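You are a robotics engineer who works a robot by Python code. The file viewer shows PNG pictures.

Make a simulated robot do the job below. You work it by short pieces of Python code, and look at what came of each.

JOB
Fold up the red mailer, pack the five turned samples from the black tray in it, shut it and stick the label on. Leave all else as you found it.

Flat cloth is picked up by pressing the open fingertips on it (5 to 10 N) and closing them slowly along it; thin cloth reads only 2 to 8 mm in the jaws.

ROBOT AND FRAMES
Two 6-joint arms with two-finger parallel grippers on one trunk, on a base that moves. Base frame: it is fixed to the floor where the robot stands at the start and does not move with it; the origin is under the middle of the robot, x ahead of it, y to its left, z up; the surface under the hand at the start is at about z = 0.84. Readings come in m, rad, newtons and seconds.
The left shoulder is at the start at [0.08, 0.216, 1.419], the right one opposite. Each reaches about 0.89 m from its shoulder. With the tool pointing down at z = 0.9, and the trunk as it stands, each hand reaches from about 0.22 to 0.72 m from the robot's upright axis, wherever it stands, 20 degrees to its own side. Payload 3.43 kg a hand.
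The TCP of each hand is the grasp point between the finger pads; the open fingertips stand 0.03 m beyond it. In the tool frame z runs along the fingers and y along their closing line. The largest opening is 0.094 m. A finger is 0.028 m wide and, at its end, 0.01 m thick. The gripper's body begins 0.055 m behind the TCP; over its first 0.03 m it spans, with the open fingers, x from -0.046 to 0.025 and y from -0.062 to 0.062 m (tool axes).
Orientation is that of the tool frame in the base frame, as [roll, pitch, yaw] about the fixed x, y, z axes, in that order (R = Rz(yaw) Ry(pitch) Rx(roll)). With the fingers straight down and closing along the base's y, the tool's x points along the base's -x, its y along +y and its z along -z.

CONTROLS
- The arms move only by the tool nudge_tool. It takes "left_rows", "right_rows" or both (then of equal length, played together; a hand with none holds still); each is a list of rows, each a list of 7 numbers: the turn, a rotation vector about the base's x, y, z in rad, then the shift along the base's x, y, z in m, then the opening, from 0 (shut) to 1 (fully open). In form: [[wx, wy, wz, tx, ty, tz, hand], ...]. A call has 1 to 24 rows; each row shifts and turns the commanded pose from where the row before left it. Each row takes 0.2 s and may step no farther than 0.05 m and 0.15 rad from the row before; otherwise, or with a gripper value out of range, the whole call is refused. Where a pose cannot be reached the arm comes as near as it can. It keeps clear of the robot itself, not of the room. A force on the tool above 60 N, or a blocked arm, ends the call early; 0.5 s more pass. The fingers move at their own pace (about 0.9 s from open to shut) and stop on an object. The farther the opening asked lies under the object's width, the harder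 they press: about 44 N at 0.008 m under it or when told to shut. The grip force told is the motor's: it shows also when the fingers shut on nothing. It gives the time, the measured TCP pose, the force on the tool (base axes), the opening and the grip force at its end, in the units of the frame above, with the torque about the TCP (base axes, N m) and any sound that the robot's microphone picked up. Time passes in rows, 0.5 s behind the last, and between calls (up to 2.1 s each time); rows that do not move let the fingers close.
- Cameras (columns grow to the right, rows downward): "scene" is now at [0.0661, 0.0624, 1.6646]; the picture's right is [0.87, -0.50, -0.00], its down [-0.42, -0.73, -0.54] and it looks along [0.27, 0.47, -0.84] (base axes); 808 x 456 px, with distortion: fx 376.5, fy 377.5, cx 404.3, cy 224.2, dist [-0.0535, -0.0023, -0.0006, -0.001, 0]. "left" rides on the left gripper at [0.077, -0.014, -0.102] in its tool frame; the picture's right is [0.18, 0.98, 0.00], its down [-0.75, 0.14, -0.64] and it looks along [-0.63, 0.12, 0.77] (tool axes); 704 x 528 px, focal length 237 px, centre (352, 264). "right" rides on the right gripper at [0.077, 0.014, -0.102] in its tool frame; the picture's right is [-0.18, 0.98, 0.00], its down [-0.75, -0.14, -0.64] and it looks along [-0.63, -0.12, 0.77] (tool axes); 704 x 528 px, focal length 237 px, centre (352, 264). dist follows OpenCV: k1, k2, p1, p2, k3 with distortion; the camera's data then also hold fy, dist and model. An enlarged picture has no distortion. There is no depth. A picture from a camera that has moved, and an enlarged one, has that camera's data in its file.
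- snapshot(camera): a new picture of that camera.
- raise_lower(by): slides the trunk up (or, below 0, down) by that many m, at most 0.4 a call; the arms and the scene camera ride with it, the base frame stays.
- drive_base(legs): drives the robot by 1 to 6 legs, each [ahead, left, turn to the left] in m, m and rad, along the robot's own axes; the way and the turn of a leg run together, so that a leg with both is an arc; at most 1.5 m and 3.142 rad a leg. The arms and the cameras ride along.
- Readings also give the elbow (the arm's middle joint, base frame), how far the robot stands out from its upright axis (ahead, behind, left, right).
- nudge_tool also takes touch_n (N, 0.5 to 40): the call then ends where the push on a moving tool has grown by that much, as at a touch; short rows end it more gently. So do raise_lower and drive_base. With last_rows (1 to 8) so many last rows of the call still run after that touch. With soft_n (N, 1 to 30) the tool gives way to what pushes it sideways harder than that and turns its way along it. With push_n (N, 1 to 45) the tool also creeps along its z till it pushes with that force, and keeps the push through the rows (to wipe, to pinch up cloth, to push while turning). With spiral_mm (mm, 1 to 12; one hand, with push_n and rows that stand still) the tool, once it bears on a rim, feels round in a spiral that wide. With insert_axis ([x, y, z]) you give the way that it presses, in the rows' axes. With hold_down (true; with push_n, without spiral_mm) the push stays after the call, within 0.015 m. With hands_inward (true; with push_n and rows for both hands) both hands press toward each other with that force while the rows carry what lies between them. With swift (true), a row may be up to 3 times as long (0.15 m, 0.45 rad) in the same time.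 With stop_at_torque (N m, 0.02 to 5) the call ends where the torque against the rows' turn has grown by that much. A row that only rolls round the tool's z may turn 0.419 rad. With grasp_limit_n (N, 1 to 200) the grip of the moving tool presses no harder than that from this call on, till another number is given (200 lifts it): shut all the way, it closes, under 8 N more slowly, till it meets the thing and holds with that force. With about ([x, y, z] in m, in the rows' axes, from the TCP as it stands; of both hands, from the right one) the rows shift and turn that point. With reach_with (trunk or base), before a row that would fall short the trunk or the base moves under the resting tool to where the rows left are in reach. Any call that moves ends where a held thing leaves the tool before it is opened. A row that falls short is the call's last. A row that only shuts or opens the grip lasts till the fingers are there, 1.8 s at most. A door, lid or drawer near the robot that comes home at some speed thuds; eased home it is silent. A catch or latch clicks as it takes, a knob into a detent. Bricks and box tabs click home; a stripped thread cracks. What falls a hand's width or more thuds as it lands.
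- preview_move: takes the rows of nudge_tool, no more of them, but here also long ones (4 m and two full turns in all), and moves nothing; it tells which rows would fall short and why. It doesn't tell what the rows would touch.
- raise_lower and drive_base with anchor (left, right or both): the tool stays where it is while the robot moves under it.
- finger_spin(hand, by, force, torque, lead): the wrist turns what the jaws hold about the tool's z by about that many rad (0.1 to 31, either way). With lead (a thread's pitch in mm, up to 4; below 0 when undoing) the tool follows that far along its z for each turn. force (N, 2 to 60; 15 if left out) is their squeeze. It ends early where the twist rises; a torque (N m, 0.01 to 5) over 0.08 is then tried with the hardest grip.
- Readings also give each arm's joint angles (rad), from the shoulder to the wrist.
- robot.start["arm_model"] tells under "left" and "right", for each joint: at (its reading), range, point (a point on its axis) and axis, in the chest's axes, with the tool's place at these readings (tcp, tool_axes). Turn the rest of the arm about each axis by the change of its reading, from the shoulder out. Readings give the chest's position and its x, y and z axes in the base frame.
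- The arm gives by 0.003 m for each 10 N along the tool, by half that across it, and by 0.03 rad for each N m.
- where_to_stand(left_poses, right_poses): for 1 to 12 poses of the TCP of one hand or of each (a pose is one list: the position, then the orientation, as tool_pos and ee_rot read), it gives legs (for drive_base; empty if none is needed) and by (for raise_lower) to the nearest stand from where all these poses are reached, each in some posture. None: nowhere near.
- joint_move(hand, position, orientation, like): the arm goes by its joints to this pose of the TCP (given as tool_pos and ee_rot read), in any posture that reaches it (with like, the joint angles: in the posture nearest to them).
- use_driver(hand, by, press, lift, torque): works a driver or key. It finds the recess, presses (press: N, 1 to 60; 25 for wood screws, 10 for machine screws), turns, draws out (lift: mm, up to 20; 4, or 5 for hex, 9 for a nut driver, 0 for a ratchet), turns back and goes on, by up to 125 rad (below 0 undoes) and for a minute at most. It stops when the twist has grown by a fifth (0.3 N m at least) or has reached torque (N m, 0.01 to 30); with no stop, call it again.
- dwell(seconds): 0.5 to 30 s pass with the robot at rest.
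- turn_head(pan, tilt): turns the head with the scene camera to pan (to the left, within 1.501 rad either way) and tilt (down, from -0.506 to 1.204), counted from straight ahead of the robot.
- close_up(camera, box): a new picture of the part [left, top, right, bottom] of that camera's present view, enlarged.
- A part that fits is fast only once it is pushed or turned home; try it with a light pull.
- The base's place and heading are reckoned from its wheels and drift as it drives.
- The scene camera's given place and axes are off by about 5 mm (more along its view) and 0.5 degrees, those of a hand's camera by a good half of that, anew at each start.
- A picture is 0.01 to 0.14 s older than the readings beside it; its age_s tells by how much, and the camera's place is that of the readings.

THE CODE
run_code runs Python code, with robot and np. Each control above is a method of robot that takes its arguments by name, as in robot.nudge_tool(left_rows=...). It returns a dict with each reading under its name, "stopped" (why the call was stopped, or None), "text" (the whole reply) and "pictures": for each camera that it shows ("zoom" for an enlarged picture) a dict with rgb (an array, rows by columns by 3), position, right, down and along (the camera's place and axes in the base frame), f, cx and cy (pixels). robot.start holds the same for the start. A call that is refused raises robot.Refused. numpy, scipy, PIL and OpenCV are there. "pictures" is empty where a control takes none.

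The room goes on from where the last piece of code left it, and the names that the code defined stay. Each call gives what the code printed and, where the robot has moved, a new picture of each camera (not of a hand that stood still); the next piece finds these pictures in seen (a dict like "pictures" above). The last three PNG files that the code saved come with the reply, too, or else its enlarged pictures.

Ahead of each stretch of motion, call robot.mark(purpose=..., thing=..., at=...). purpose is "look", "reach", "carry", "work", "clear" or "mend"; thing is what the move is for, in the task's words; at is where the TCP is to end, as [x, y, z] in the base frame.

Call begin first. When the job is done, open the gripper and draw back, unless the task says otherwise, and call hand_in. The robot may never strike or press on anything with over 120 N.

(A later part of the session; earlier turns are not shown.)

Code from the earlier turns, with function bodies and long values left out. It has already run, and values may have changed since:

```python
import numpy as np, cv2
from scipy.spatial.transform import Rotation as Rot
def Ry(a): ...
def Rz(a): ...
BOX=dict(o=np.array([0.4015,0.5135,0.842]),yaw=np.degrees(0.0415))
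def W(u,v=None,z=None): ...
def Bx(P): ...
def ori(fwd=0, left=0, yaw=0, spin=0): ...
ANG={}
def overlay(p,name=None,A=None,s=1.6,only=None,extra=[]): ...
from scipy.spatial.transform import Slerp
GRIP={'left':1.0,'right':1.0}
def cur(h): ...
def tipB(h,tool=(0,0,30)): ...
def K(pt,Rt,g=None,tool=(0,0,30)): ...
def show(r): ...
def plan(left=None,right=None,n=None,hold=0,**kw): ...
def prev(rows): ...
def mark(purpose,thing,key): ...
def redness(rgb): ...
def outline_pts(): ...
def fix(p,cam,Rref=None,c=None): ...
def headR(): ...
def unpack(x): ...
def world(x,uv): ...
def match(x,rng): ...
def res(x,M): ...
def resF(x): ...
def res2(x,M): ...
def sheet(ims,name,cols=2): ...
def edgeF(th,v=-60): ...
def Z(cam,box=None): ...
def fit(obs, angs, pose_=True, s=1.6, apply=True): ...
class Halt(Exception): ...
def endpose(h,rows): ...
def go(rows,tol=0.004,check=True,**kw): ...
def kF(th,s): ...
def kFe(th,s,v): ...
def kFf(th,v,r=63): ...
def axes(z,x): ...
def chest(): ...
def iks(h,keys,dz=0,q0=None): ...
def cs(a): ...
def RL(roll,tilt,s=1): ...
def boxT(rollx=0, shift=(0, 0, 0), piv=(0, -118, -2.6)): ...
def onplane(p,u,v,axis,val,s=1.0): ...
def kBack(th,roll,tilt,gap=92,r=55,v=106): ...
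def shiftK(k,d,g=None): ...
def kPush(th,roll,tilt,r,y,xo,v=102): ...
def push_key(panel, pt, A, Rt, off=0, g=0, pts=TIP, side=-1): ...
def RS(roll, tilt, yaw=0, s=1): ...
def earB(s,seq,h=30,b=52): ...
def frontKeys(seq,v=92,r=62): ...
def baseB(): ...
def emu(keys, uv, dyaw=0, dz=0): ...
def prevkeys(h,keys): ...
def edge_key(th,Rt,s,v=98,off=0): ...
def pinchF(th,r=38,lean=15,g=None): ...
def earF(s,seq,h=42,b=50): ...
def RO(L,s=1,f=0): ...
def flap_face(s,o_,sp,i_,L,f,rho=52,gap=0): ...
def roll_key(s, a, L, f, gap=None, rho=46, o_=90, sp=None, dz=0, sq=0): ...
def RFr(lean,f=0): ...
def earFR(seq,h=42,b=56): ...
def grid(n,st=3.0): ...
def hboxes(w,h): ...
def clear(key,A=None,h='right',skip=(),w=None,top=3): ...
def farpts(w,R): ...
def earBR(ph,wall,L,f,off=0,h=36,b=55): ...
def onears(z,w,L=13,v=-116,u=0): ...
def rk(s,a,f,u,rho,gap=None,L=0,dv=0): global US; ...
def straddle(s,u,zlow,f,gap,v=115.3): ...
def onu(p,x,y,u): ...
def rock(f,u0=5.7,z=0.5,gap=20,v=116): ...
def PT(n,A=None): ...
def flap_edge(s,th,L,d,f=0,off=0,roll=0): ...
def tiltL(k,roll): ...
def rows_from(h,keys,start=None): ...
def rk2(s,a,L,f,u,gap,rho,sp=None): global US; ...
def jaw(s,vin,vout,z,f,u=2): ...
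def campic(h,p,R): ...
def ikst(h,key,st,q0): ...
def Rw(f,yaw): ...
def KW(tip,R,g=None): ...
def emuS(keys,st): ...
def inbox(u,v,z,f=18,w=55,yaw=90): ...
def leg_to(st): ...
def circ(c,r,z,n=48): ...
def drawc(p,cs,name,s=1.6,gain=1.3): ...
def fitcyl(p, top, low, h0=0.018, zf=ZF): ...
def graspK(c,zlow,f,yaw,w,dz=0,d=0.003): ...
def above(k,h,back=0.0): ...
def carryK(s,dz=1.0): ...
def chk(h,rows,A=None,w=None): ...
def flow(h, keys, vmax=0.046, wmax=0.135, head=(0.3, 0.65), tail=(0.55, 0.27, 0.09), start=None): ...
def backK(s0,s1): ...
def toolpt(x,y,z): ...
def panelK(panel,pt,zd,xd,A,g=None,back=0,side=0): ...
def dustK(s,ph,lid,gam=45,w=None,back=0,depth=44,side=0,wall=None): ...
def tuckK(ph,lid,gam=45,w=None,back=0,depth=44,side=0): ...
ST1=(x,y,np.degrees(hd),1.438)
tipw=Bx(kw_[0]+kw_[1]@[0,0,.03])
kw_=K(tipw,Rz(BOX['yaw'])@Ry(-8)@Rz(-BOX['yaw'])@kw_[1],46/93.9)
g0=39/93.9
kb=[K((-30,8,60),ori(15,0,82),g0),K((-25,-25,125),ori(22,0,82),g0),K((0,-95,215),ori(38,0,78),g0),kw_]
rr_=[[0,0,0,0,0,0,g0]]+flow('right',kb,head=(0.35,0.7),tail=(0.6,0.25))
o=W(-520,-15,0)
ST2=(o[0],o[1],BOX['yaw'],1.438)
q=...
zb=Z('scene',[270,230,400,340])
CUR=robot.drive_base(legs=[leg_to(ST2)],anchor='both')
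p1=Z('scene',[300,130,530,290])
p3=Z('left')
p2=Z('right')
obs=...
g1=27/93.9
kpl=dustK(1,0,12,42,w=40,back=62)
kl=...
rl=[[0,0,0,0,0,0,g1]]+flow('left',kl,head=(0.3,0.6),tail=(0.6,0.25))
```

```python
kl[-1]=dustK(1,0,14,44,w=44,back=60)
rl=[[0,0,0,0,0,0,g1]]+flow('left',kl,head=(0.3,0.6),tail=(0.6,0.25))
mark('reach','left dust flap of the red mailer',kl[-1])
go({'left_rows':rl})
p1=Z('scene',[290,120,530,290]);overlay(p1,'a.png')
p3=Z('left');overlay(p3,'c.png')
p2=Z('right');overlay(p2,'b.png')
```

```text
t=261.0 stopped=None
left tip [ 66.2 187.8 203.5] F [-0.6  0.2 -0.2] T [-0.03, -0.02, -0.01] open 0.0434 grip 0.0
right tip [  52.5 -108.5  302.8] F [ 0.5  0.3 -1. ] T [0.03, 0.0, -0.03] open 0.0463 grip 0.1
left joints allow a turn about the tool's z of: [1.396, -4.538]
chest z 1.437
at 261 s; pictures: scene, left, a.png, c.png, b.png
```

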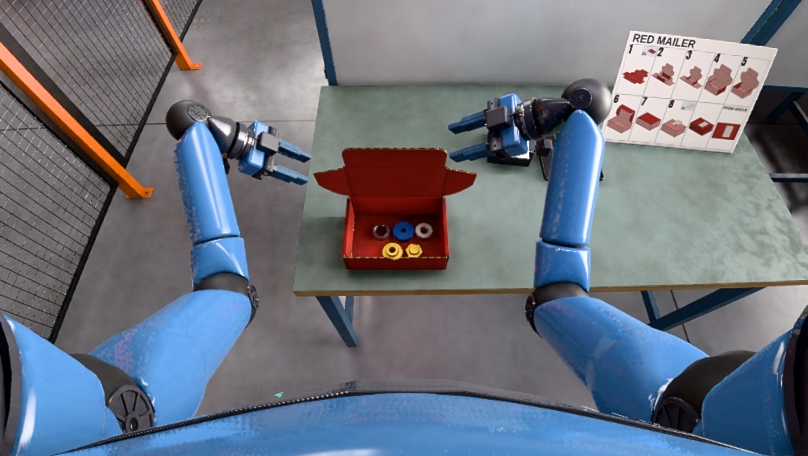

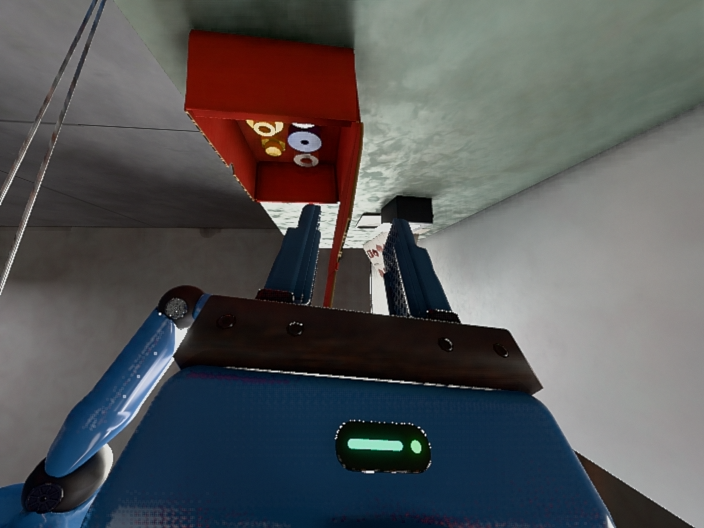

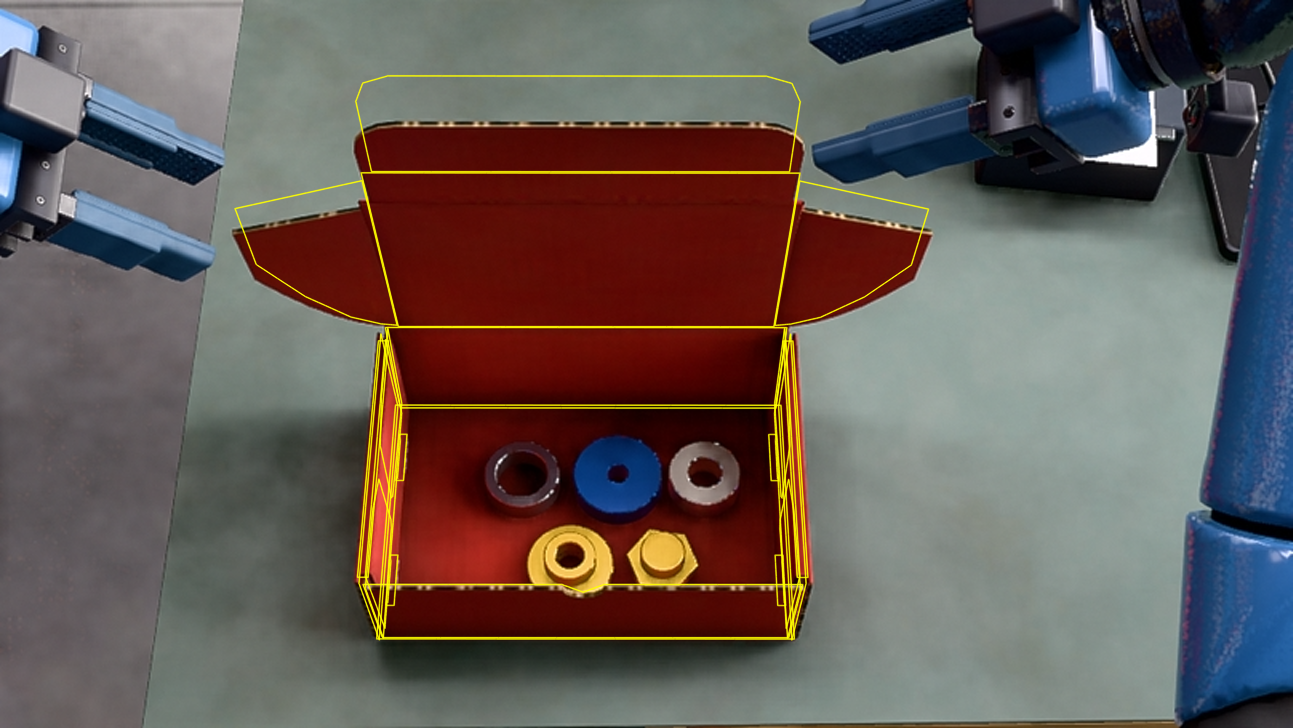

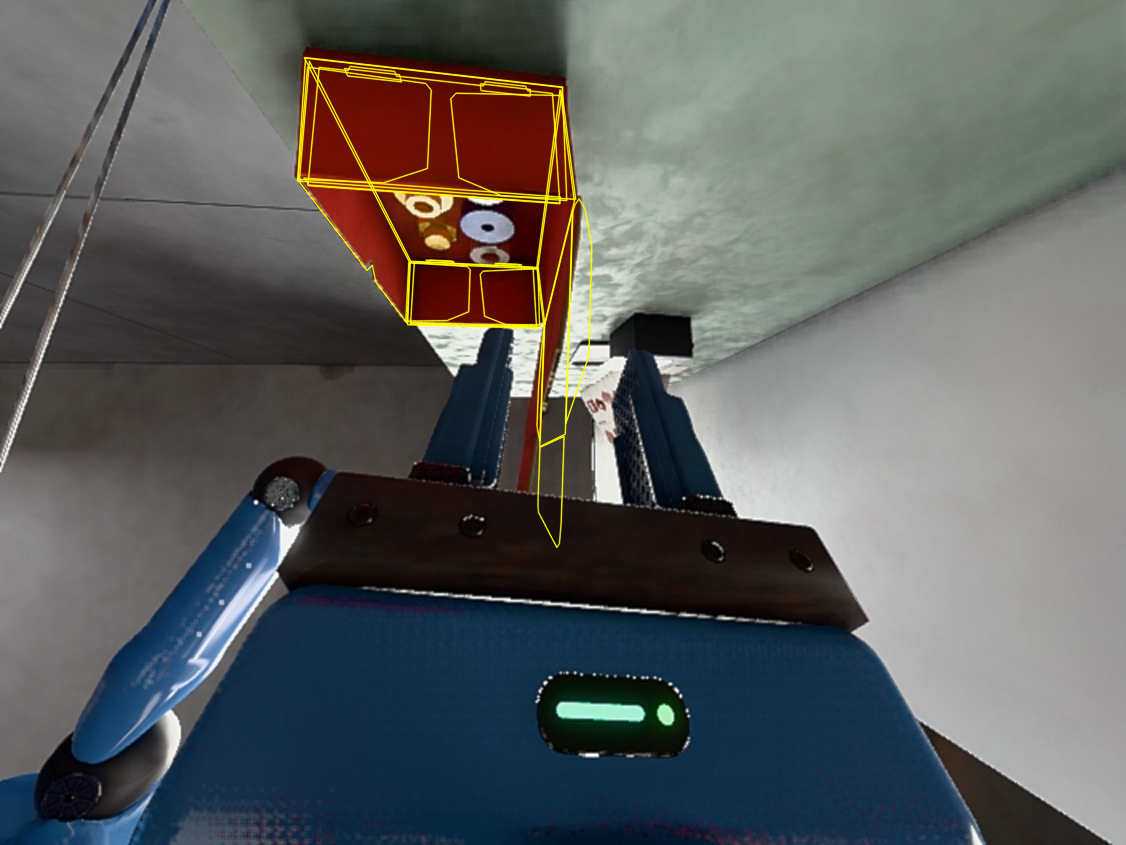

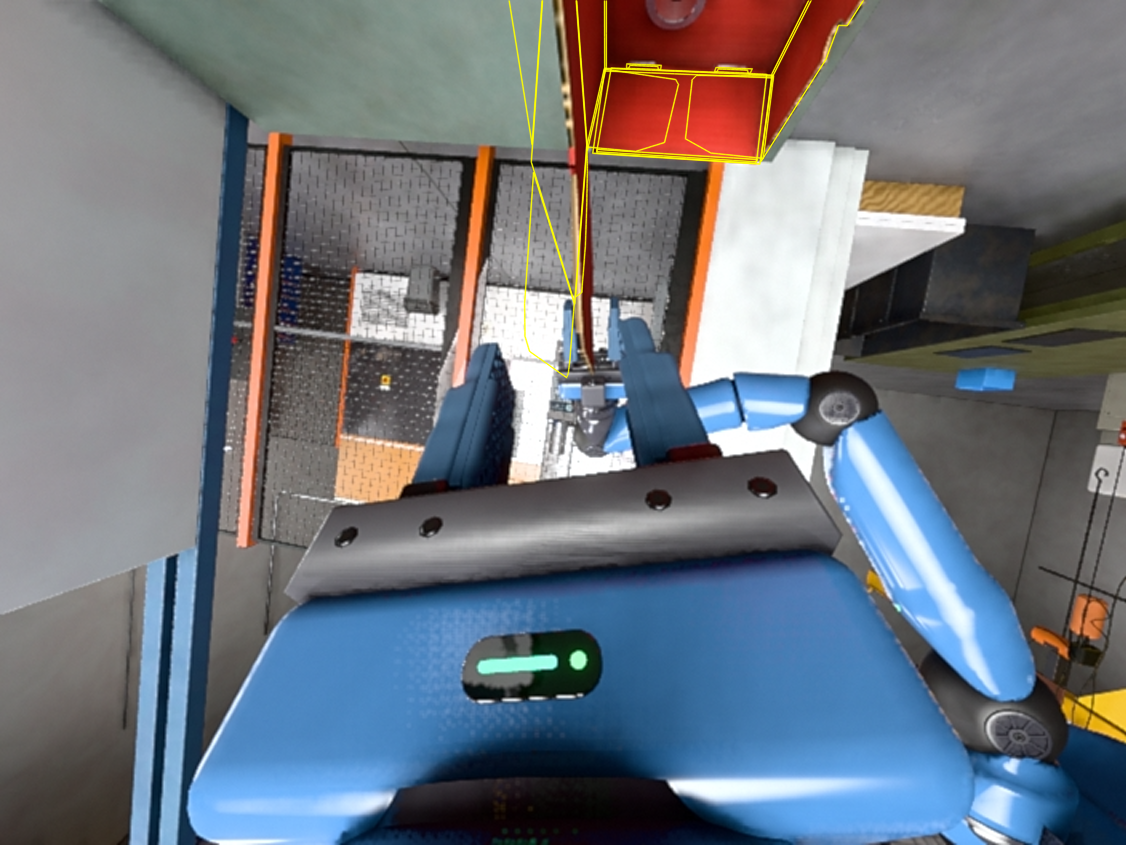

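```python
obs=[(p1,233,233,'dL',(272.5,175.8,0)),(p1,932,233,'dR',(272.5,-175.8,0)),(p1,580,595,'front',(-144,0,-1.3)),(p1,803,587,'front',(-154.5,-115,-1.3)),(p1,366,586,'front',(-154.5,115,-1.3)),(p1,797,637,'base',(-77,-117,-2)),(p1,378,638,'base',(-77,117,-2)),(p1,803,202,'lid',(303,-107.5,0)),(p1,359,202,'lid',(303,107.5,0)),(p1,787,326,'back',(154.5,-115,0)),
     (p3,580,201,'back',(154.5,115,-2.6)),(p3,297,178,'front',(-154.5,115,-2.6)),(p2,573,160,'lid',(303,-107.5,-1.3))]
fit(obs,['front','back','lid'],apply=True);overlay(p1,'a.png');overlay(p3,'c.png');overlay(p2,'b.png')
L0=ANG['lid']
kL=[dustK(1,0,L0,44,w=36,back=25),dustK(1,0,L0,44,w=20)];kT=[tuckK(0,L0,52,w=38,back=25),tuckK(0,L0,52,w=20)]
kF=[tuckK(ph,L0-2*ph/78,52,w=0) for ph in(13,26,39,52,65,78)]
iks('right',kT+kF);prevkeys('right',kT+kF)
```

```text
shift [ 1.36 -0.46 -0.07] {'front': np.float64(87.3), 'back': np.float64(84.8), 'lid': np.float64(15.6)} res [0.7 0.4 2.1 0.4 1.4 2.6 0.9 1.  0.7 0.2 0.6 2.2 1. ]
   right [  44. -106.  296.] [ 0.08  0.41  0.    1.74  0.98 -1.87 -1.28] 0.0
   right [ 47. -86. 280.] [ 0.03  0.4   0.    1.71  0.95 -1.81 -1.3 ] 0.0
   right [ 35. -86. 277.] [ 0.04  0.29  0.    1.84  0.93 -1.69 -1.46] 0.0
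   right [ 25. -86. 271.] [ 0.04  0.18  0.    1.93  0.93 -1.54 -1.66] 0.0
   right [ 16. -86. 262.] [ 0.04  0.07  0.    1.97  0.97 -1.38 -1.89] 0.0
   right [ 10. -86. 252.] [ 0.05 -0.01  0.    1.96  1.05 -1.21 -2.17] 0.0
   right [  6. -86. 240.] [ 0.05 -0.08  0.    1.91  1.21 -1.06 -2.5 ] 0.0
   right [  4. -86. 228.] [ 0.05 -0.1   0.    1.81  1.43 -0.97 -2.9 ] 0.0
every row is in reach
at 261 s; pictures: scene, a.png, c.png, b.png
```

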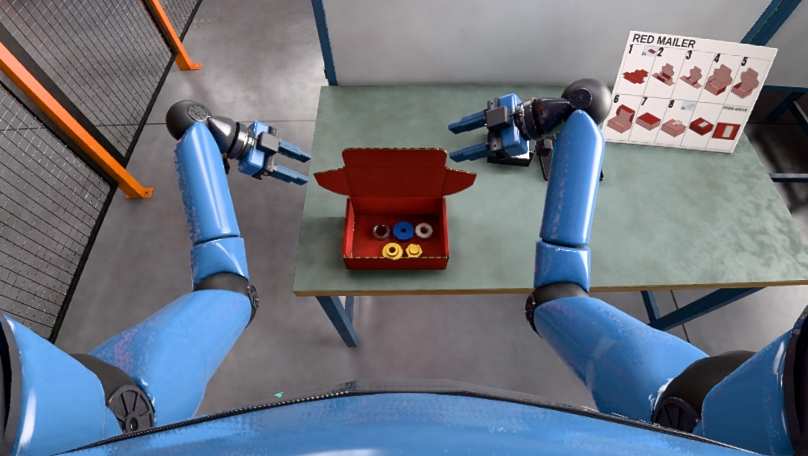

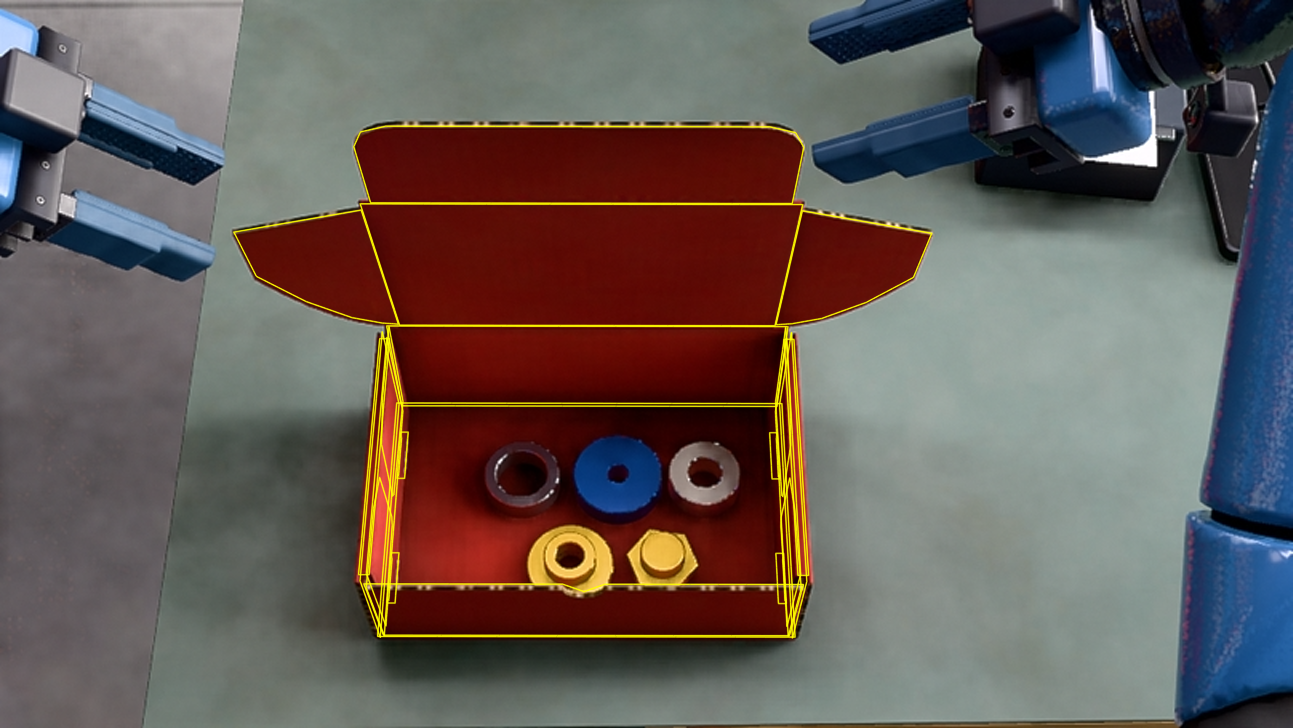

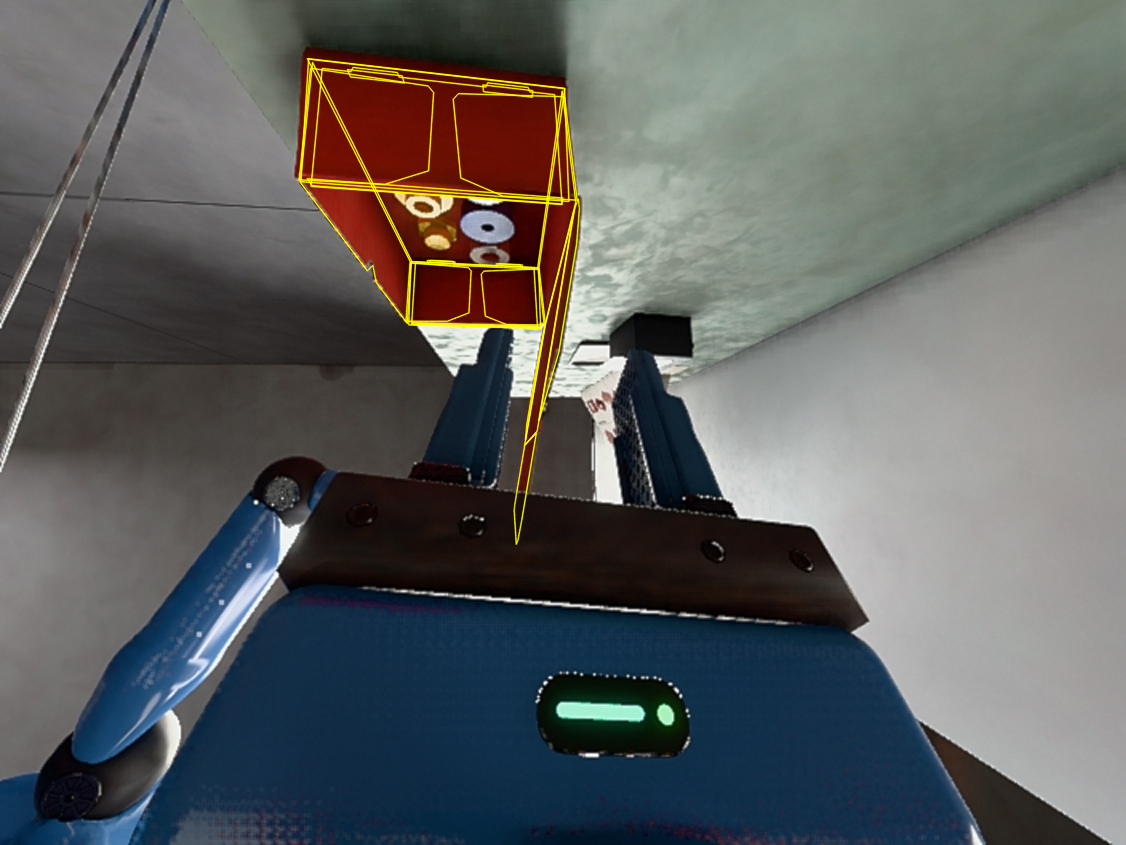

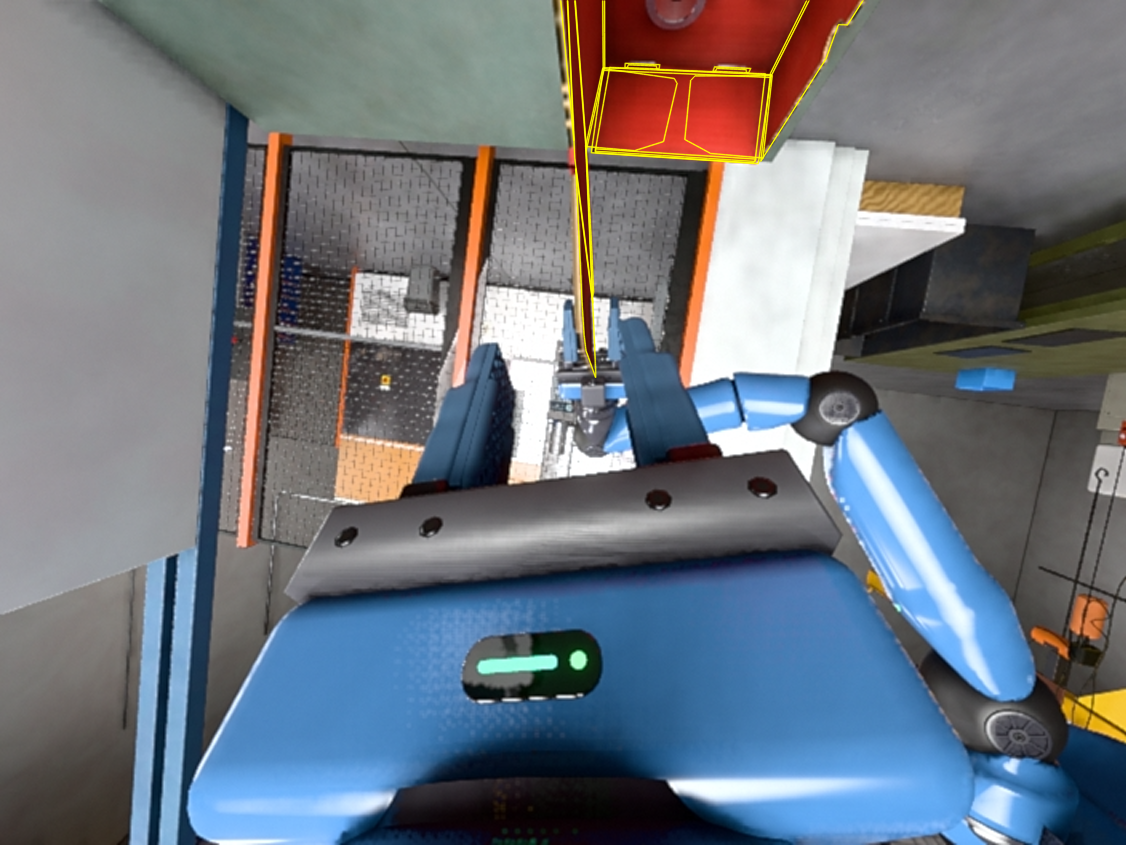

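```python
rows=plan(left=kL,right=kT,n=4)
for v in rows.values(): v.append([0,0,0,0,0,0,0])
mark('reach','tuck flap and left dust flap of the red mailer',kT[-1])
go(rows,grasp_limit_n=35)
p1=Z('scene',[290,120,530,290]);overlay(p1,'a.png')
```

```text
t=263.0 stopped=None
left tip [ 69.3 145.2 162.6] F [-1.3 -0.6  0.9] T [0.04, -0.09, -0.08] open 0.0067 grip 35.5
right tip [ 49.8 -61.8 260.3] F [1.5 1.1 0.2] T [0.01, -0.05, -0.03] open 0.0064 grip 36.5
left joints allow a turn about the tool's z of: [1.222, -4.538]
right joints allow a turn about the tool's z of: [4.189, -1.571]
chest z 1.437
at 263 s; pictures: scene, right, left, a.png
```

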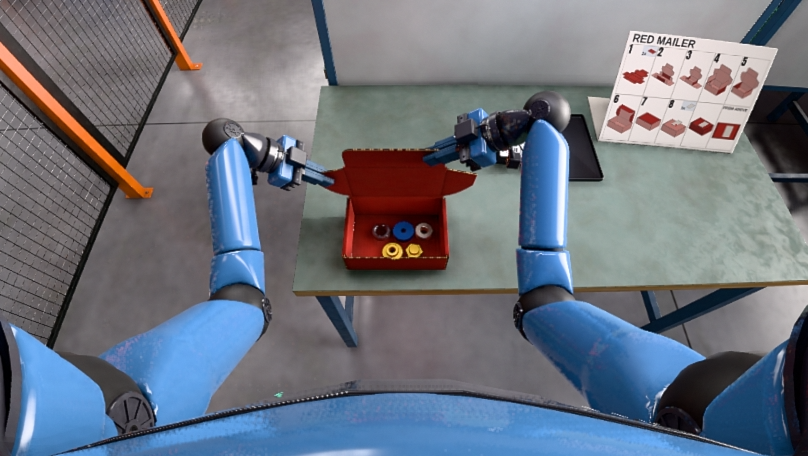

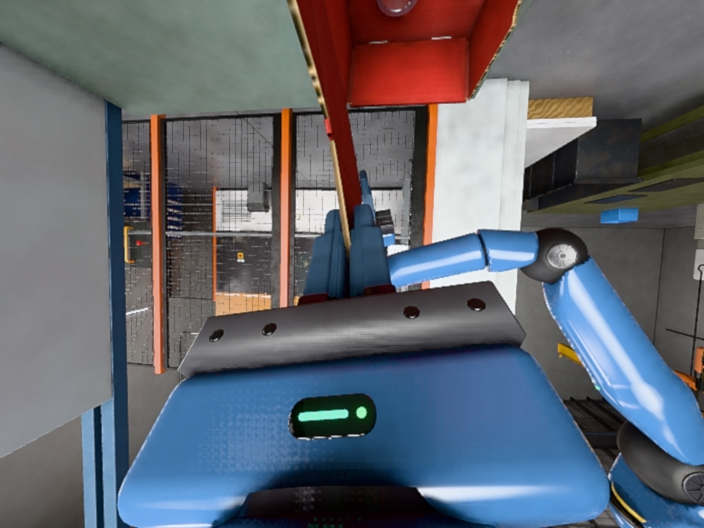

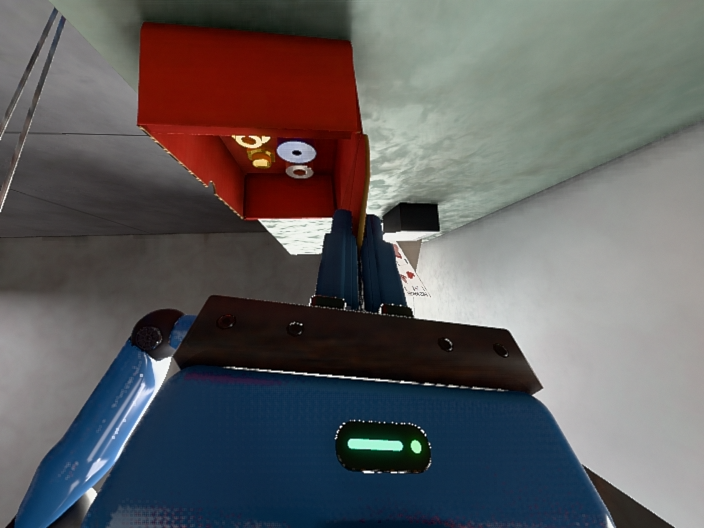

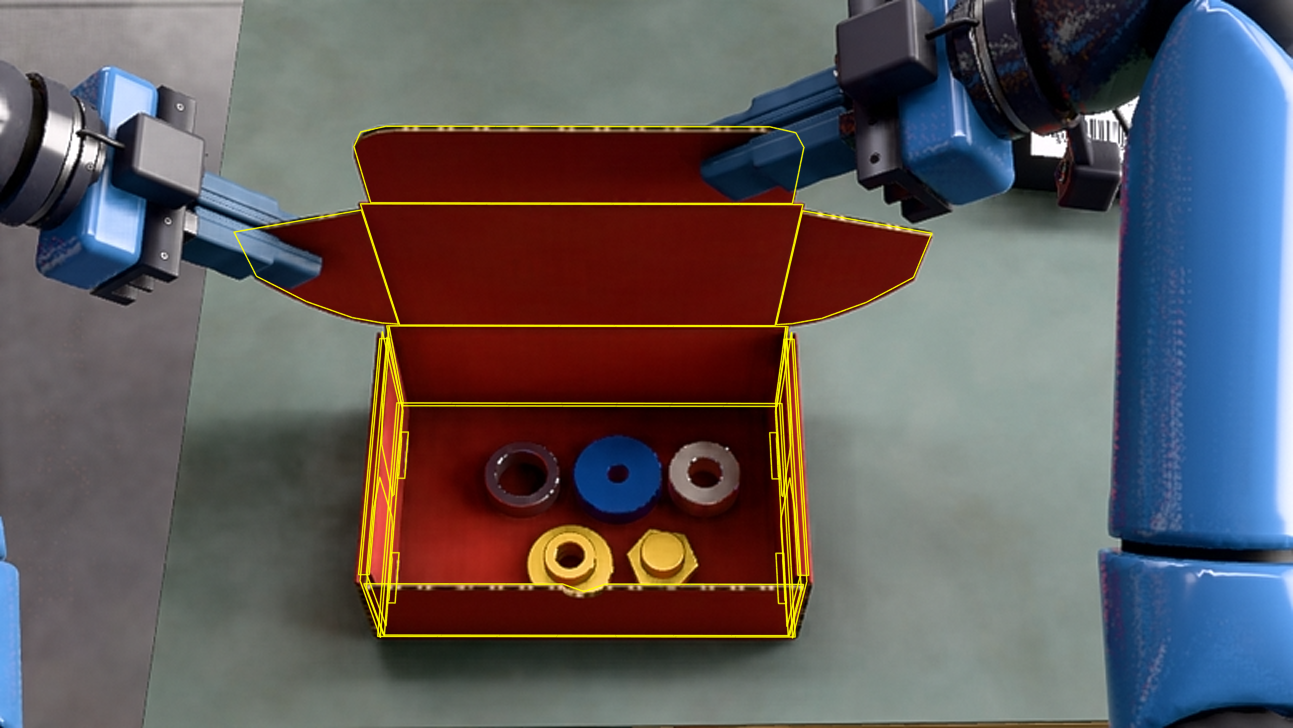

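```python
phs=[3,9,16,23,30,37,44,51,58,64,70,74.5,77]
kF=[tuckK(ph,L0,52,w=0) for ph in phs]
rr_=rows_from('right',kF,start=tuckK(0,L0,52)[:2])
mark('work','fold the tuck flap of the red mailer',kF[-1])
try: go({'right_rows':rr_},tol=0.008,touch_n=20)
except Halt as e: print('HALT',e)
ANG['tuck']=77;print(CUR['right_joint angles'])
p1=Z('scene',[290,120,530,290]);overlay(p1,'a.png')
p3=Z('left');overlay(p3,'c.png')
p2=Z('right');overlay(p2,'b.png')
```

```text
t=266.7 stopped=None
left tip [ 69.4 145.3 160.3] F [-1.9 -0.1  0.2] T [0.06, -0.26, -0.08] open 0.0067 grip 35.2
right tip [ 18.2 -62.8 225.1] F [2.  0.6 0.2] T [0.14, 0.16, -0.05] open 0.0064 grip 36.0
right joints allow a turn about the tool's z of: [5.934, 0.0]
chest z 1.437
[0.045, -0.12, 0.0, 1.813, 1.45, -0.956, -2.937]
at 267 s; pictures: scene, right, a.png, c.png, b.png
```

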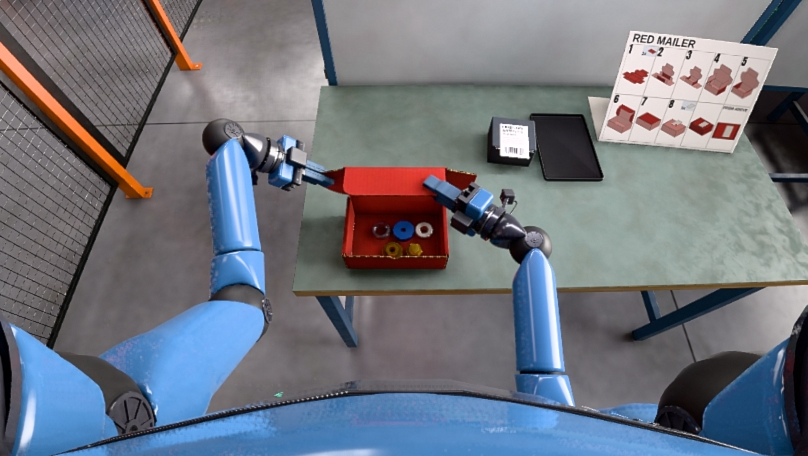

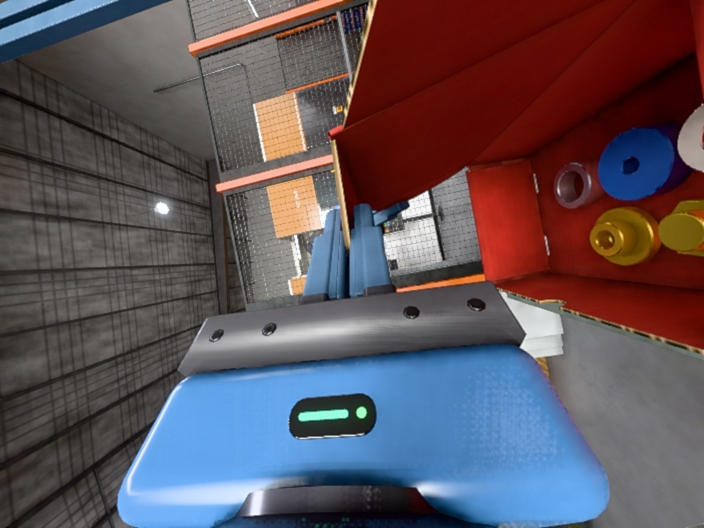

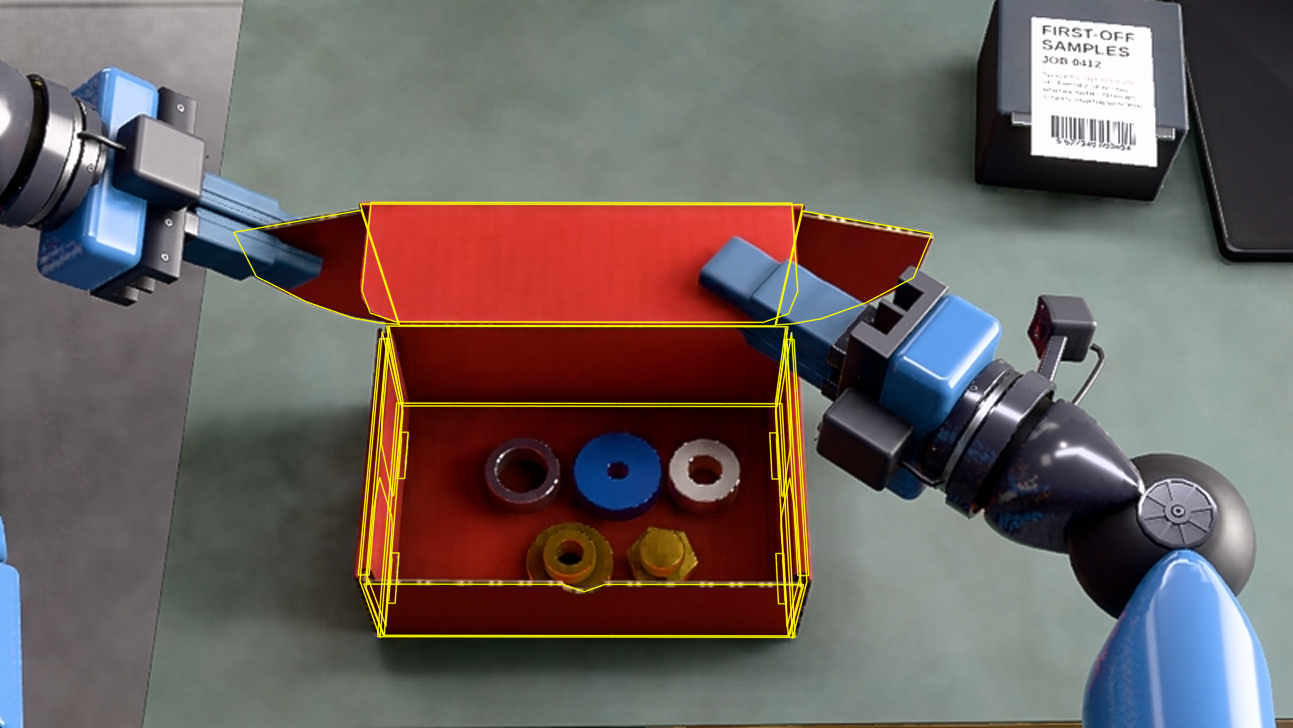

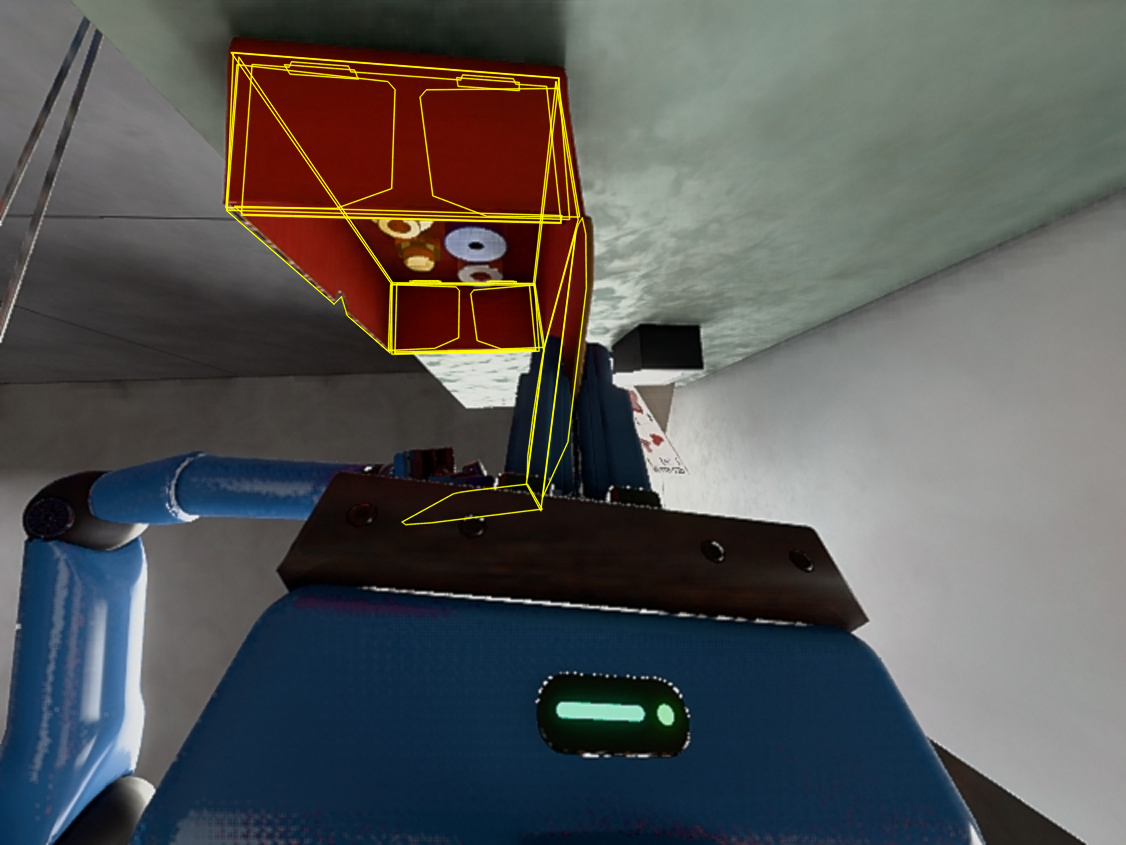

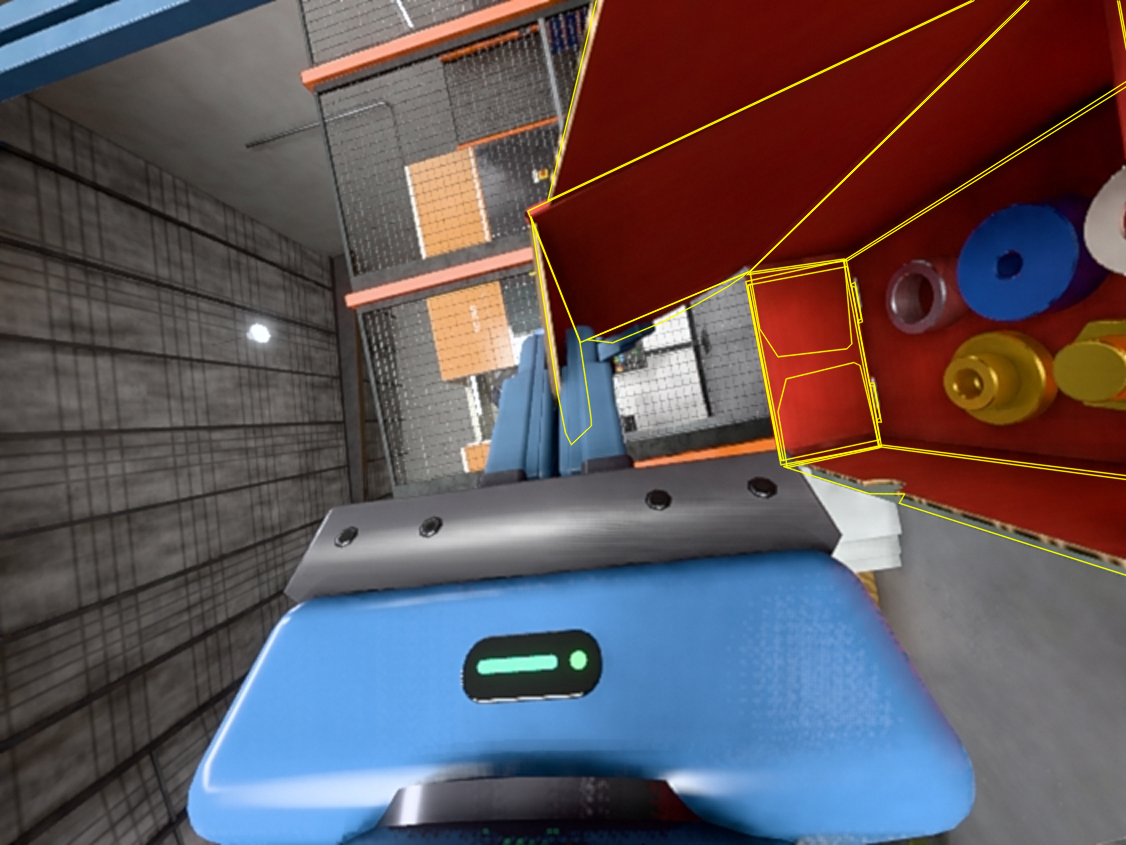

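```python
kq=dustK(-1,0,L0,44,w=40,back=60)
k1=tuckK(66,L0,52,w=34,back=16);k2=tuckK(54,L0,52,w=40,back=56)
Rm=Slerp([0,1],Rot.from_matrix([k2[1],kq[1]]))(0.6).as_matrix()
kk=[k1,k2,K((30,-172,238),Rm,40/93.9),kq]
GRIP['right']=26/93.9
rr_=[[0,0,0,0,0,0,26/93.9]]+flow('right',kk,head=(0.4,0.7),tail=(0.6,0.25))
print(len(rr_),chk('right',rr_,{'tuck':47}));iks('right',kk)
mark('reach','right dust flap of the red mailer',kq)
go({'right_rows':rr_})
ANG['tuck']=47
p1=Z('scene',[290,120,530,290]);overlay(p1,'a.png')
p2=Z('right');overlay(p2,'b.png')
```

```text
14 [(0, -3.6, 'tuck', 'f-tip'), (1, -4.5, 'tuck', 'f-tip'), (2, -5.2, 'tuck', 'f-'), (3, -0.3, 'tuck', 'f-tip')]
   right [ -9. -99. 239.] [ 0.09 -0.12  0.    1.93  1.26 -1.08 -2.59] 0.0
   right [ -26. -130.  263.] [ 0.2  -0.1   0.    2.07  1.15 -1.31 -2.27] 0.0
   right [  20. -194.  255.] [ 0.28  0.21  0.    1.89  0.95 -1.75 -1.75] 0.0
   right [  57. -208.  225.] [ 0.25  0.42  0.    1.57  0.84 -1.9  -1.57] 0.0
t=270.4 stopped=None
left tip [ 69.8 145.6 160.6] F [0.8 0.4 0.4] T [0.05, -0.06, 0.03] open 0.0067 grip 35.2
right tip [  61.6 -185.6  200.7] F [ 0.3  0.1 -0.7] T [0.03, -0.01, -0.03] open 0.0395 grip 0.1
right joints allow a turn about the tool's z of: [4.538, -1.396]
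chest z 1.437
at 270 s; pictures: scene, right, a.png, b.png
```

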